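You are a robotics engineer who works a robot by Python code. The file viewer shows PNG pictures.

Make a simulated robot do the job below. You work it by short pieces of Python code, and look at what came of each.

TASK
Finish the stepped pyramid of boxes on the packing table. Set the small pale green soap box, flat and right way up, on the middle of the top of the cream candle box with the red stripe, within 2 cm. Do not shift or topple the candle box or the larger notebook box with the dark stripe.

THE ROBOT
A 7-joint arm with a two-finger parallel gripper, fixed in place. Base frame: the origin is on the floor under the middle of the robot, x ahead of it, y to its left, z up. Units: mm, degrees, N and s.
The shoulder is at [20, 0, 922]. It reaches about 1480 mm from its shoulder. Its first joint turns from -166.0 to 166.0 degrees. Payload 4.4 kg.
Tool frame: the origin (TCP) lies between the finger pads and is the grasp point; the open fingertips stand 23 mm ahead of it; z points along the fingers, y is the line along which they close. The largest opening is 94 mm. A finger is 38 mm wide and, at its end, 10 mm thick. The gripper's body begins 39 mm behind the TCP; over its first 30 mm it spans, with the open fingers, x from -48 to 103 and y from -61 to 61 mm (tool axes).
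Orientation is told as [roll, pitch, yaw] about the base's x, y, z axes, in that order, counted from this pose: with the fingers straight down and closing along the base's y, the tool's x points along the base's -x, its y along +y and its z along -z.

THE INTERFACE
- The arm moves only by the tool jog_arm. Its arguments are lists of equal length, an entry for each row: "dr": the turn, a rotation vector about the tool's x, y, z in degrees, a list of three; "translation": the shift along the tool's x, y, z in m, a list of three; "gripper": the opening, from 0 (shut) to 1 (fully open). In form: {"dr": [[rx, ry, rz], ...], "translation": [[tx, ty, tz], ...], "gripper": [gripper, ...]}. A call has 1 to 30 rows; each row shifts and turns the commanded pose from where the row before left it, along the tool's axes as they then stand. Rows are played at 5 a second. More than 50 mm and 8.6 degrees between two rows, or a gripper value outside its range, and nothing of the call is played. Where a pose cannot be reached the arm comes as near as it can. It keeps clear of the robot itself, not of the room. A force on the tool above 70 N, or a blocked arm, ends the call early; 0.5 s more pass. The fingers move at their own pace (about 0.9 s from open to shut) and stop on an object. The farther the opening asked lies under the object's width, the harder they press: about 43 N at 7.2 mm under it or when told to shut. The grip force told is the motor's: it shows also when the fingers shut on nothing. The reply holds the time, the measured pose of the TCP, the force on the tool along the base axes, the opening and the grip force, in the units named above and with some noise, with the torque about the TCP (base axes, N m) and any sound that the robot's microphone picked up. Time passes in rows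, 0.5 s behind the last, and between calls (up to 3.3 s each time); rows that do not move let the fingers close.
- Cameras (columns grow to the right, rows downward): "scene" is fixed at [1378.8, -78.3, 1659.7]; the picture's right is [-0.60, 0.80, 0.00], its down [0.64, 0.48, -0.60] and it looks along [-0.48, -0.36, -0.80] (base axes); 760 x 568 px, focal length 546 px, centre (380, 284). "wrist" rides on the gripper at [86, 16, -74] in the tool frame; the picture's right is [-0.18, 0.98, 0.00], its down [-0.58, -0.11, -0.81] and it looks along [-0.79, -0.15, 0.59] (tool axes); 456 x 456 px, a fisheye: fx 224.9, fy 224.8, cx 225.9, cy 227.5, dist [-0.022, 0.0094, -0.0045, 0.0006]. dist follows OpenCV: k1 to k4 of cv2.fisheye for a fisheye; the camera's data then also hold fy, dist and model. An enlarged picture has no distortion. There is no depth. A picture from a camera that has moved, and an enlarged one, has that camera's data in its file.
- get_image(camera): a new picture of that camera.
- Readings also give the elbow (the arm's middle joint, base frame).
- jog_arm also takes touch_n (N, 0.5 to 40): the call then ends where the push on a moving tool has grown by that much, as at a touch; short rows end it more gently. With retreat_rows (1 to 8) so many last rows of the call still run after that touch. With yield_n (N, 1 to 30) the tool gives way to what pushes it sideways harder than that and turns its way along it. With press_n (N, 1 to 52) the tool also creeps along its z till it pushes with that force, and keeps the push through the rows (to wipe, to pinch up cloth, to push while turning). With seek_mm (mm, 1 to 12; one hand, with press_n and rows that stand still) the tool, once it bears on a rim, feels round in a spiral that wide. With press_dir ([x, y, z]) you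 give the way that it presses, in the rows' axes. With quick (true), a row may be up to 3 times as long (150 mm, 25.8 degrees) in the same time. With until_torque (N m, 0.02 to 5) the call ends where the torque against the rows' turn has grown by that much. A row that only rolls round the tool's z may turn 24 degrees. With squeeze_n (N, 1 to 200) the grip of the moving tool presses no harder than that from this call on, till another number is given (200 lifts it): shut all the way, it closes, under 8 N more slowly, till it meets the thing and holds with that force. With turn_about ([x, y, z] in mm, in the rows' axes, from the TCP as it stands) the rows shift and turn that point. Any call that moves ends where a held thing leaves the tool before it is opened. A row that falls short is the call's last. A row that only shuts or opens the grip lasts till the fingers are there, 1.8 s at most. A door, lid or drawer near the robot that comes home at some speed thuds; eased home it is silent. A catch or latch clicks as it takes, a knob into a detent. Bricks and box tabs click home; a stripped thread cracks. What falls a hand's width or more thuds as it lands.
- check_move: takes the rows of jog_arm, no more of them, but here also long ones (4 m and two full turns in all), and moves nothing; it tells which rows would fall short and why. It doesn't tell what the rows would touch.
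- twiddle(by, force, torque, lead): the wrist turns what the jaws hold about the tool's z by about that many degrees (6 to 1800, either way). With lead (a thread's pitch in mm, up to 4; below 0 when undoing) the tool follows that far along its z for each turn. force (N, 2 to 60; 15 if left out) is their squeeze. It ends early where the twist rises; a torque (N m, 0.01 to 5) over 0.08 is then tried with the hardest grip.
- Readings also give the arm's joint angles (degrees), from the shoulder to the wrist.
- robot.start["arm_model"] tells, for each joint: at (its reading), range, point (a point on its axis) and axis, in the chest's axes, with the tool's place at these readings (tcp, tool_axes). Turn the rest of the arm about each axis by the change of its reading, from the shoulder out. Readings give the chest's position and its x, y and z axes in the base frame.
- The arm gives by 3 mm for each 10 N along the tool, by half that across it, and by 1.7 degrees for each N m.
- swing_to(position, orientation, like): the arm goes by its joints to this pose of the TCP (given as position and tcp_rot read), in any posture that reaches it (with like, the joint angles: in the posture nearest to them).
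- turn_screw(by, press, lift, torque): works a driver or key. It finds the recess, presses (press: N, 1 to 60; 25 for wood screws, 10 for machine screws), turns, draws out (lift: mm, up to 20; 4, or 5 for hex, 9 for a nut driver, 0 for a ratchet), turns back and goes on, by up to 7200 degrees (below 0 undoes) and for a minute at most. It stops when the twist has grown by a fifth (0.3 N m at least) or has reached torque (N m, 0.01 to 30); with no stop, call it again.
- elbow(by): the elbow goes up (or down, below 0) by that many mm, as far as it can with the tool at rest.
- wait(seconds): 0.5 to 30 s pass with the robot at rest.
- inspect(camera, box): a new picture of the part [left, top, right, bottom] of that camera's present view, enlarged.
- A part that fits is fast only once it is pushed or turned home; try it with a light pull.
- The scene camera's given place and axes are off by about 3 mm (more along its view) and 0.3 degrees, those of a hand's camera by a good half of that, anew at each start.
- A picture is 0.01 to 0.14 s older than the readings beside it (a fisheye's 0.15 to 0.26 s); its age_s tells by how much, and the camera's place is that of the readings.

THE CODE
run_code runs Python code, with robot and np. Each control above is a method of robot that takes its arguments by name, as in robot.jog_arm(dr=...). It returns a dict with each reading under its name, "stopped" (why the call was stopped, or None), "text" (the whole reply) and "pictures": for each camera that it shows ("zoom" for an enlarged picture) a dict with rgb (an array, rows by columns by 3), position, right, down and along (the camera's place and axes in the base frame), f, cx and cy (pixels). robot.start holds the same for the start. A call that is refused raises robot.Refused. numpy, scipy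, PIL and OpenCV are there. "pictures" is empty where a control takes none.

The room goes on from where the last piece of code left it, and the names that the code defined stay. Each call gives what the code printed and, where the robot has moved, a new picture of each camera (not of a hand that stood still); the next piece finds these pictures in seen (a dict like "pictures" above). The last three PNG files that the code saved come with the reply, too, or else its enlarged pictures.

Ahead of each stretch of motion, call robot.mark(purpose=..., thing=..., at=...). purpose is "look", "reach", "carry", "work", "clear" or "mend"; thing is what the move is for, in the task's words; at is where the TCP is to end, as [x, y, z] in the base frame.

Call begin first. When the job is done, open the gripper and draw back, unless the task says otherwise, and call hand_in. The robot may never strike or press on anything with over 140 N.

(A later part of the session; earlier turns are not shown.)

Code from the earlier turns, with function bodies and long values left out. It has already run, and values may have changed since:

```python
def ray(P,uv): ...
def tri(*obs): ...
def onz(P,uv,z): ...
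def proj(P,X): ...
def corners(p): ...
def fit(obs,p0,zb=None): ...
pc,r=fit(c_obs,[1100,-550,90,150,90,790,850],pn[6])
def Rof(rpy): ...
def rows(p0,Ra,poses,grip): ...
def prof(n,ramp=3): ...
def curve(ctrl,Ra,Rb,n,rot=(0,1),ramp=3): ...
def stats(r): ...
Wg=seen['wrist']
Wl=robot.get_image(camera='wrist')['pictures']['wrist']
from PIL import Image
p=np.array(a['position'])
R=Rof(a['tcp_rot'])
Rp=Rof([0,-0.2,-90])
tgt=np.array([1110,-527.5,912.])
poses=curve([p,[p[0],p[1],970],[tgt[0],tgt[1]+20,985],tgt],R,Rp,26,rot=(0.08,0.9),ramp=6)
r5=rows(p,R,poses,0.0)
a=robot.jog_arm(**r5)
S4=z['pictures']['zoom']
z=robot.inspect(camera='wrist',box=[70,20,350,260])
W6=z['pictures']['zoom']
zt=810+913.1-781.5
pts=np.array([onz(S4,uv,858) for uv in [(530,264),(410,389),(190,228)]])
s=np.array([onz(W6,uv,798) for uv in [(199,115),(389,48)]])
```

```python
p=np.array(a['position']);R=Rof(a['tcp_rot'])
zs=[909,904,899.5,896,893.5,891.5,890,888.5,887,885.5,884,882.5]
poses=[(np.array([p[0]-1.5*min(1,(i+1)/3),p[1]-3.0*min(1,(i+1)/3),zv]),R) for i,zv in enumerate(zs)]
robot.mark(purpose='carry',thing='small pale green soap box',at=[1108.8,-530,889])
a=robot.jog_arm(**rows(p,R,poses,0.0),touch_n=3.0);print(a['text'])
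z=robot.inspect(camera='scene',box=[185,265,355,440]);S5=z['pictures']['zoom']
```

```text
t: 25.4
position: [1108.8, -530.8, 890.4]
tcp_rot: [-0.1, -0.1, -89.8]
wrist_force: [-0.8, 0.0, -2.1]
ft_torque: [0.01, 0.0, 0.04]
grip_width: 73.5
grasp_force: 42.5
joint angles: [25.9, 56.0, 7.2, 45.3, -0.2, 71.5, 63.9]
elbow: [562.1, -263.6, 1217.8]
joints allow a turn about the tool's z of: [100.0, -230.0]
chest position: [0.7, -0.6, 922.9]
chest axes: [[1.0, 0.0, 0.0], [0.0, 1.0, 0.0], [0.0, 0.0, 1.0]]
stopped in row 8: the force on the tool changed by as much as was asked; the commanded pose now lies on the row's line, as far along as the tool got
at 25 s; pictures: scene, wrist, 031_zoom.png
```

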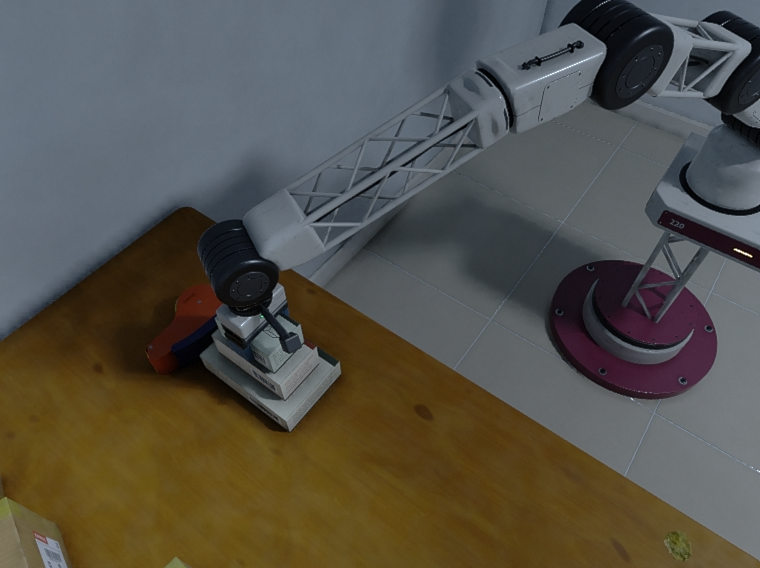

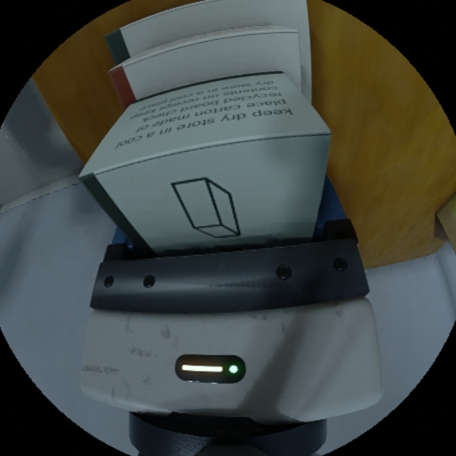

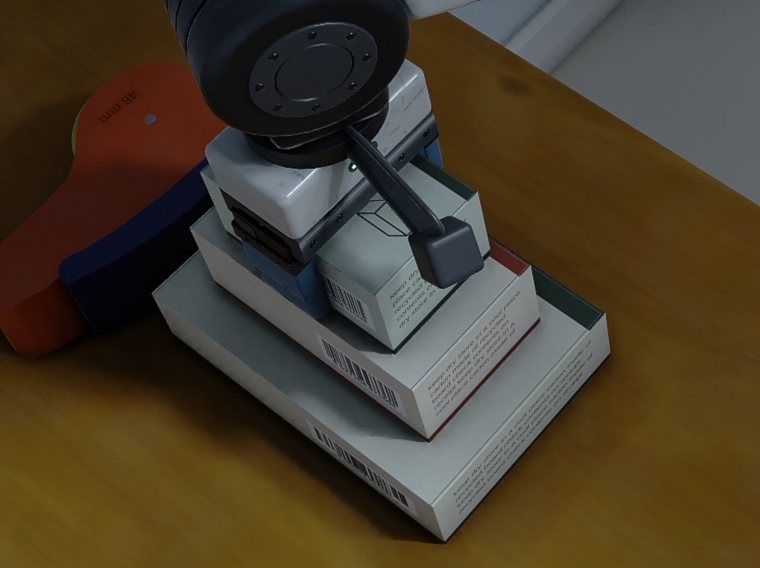

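```python
p=np.array(a['position']);R=Rof(a['tcp_rot'])
end=p+[-35,15,150]
poses=[(p,R)]+curve([p,p+[0,0,90],p+[0,0,125],end],R,R,8,ramp=3)
robot.mark(purpose='clear',thing='small pale green soap box',at=end.tolist())
a=robot.jog_arm(**rows(p,R,poses,1.0));print(a['text'])
z=robot.inspect(camera='scene',box=[185,285,355,440]);S6=z['pictures']['zoom']
```

```text
t: 28.1
position: [1074.0, -515.9, 1040.4]
tcp_rot: [0.0, -0.2, -89.8]
wrist_force: [-0.4, 0.4, 0.1]
ft_torque: [0.03, -0.01, 0.03]
grip_width: 93.9
grasp_force: 0.0
joint angles: [26.0, 48.2, 5.9, 48.5, -0.2, 77.3, 63.8]
elbow: [518.9, -241.7, 1306.1]
joints allow a turn about the tool's z of: [100.0, -230.0]
chest position: [0.7, -0.6, 922.9]
chest axes: [[1.0, 0.0, 0.0], [0.0, 1.0, 0.0], [0.0, 0.0, 1.0]]
at 28 s; pictures: scene, wrist, 034_zoom.png
```

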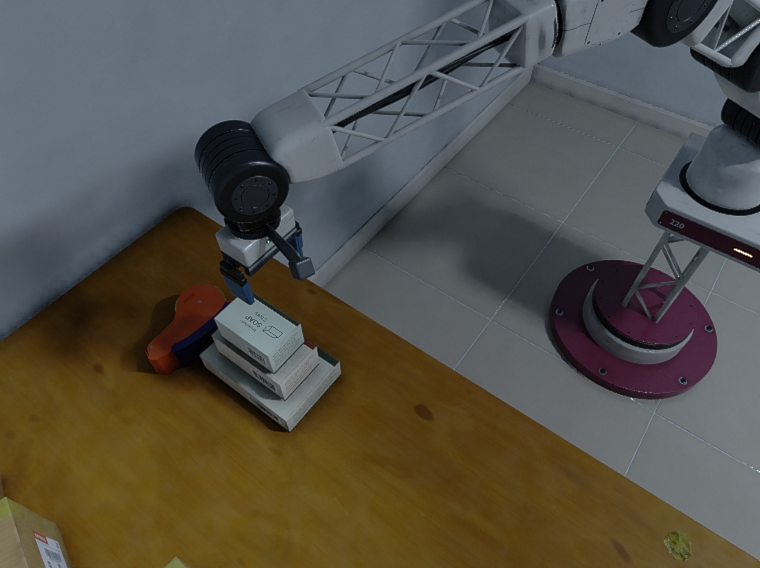

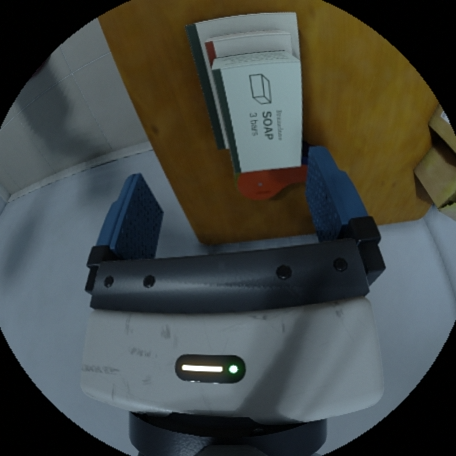

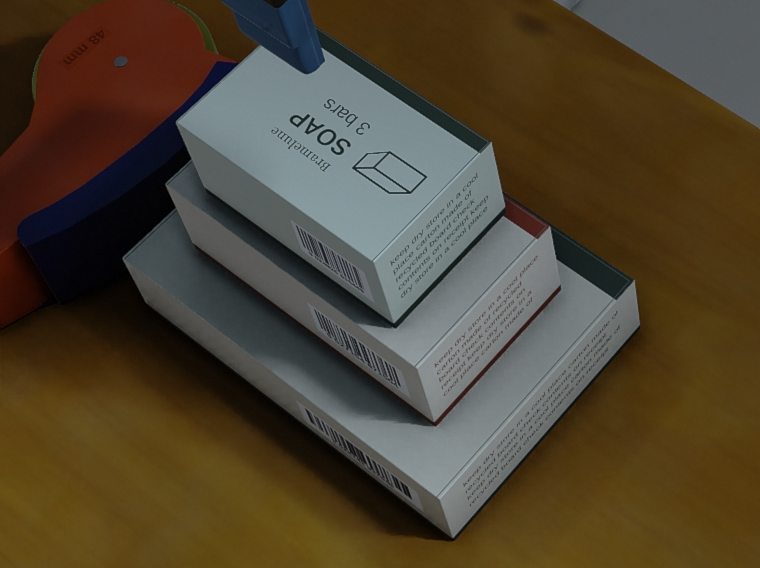

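```python
o=[(S6,(1,1,1),(491,142)),(S6,(1,-1,1),(372,262)),(S6,(-1,-1,1),(176,122)),(S6,(1,1,0),(505,213)),(S6,(1,-1,0),(396,328)),(S6,(-1,-1,0),(204,191))]
pf,r=fit(o,[1108,-526,90,120,75,858,918],858);print(pf.round(1),r,'offset mm',(pf[:2]-pc[:2]).round(1))
```

```text
[1107.5 -528.    90.2  120.3   74.6  858.   917.2] [-0.3  0.3  0.6  0.2 -0.6 -0.3  0.1 -0.5 -0.5  0.1  0.7  0.2  0. ] offset mm [-0.9 -1.8]
at 28 s; pictures: none, as the robot has not moved
```

Request:
hand_in()

```text
Handed in.
```

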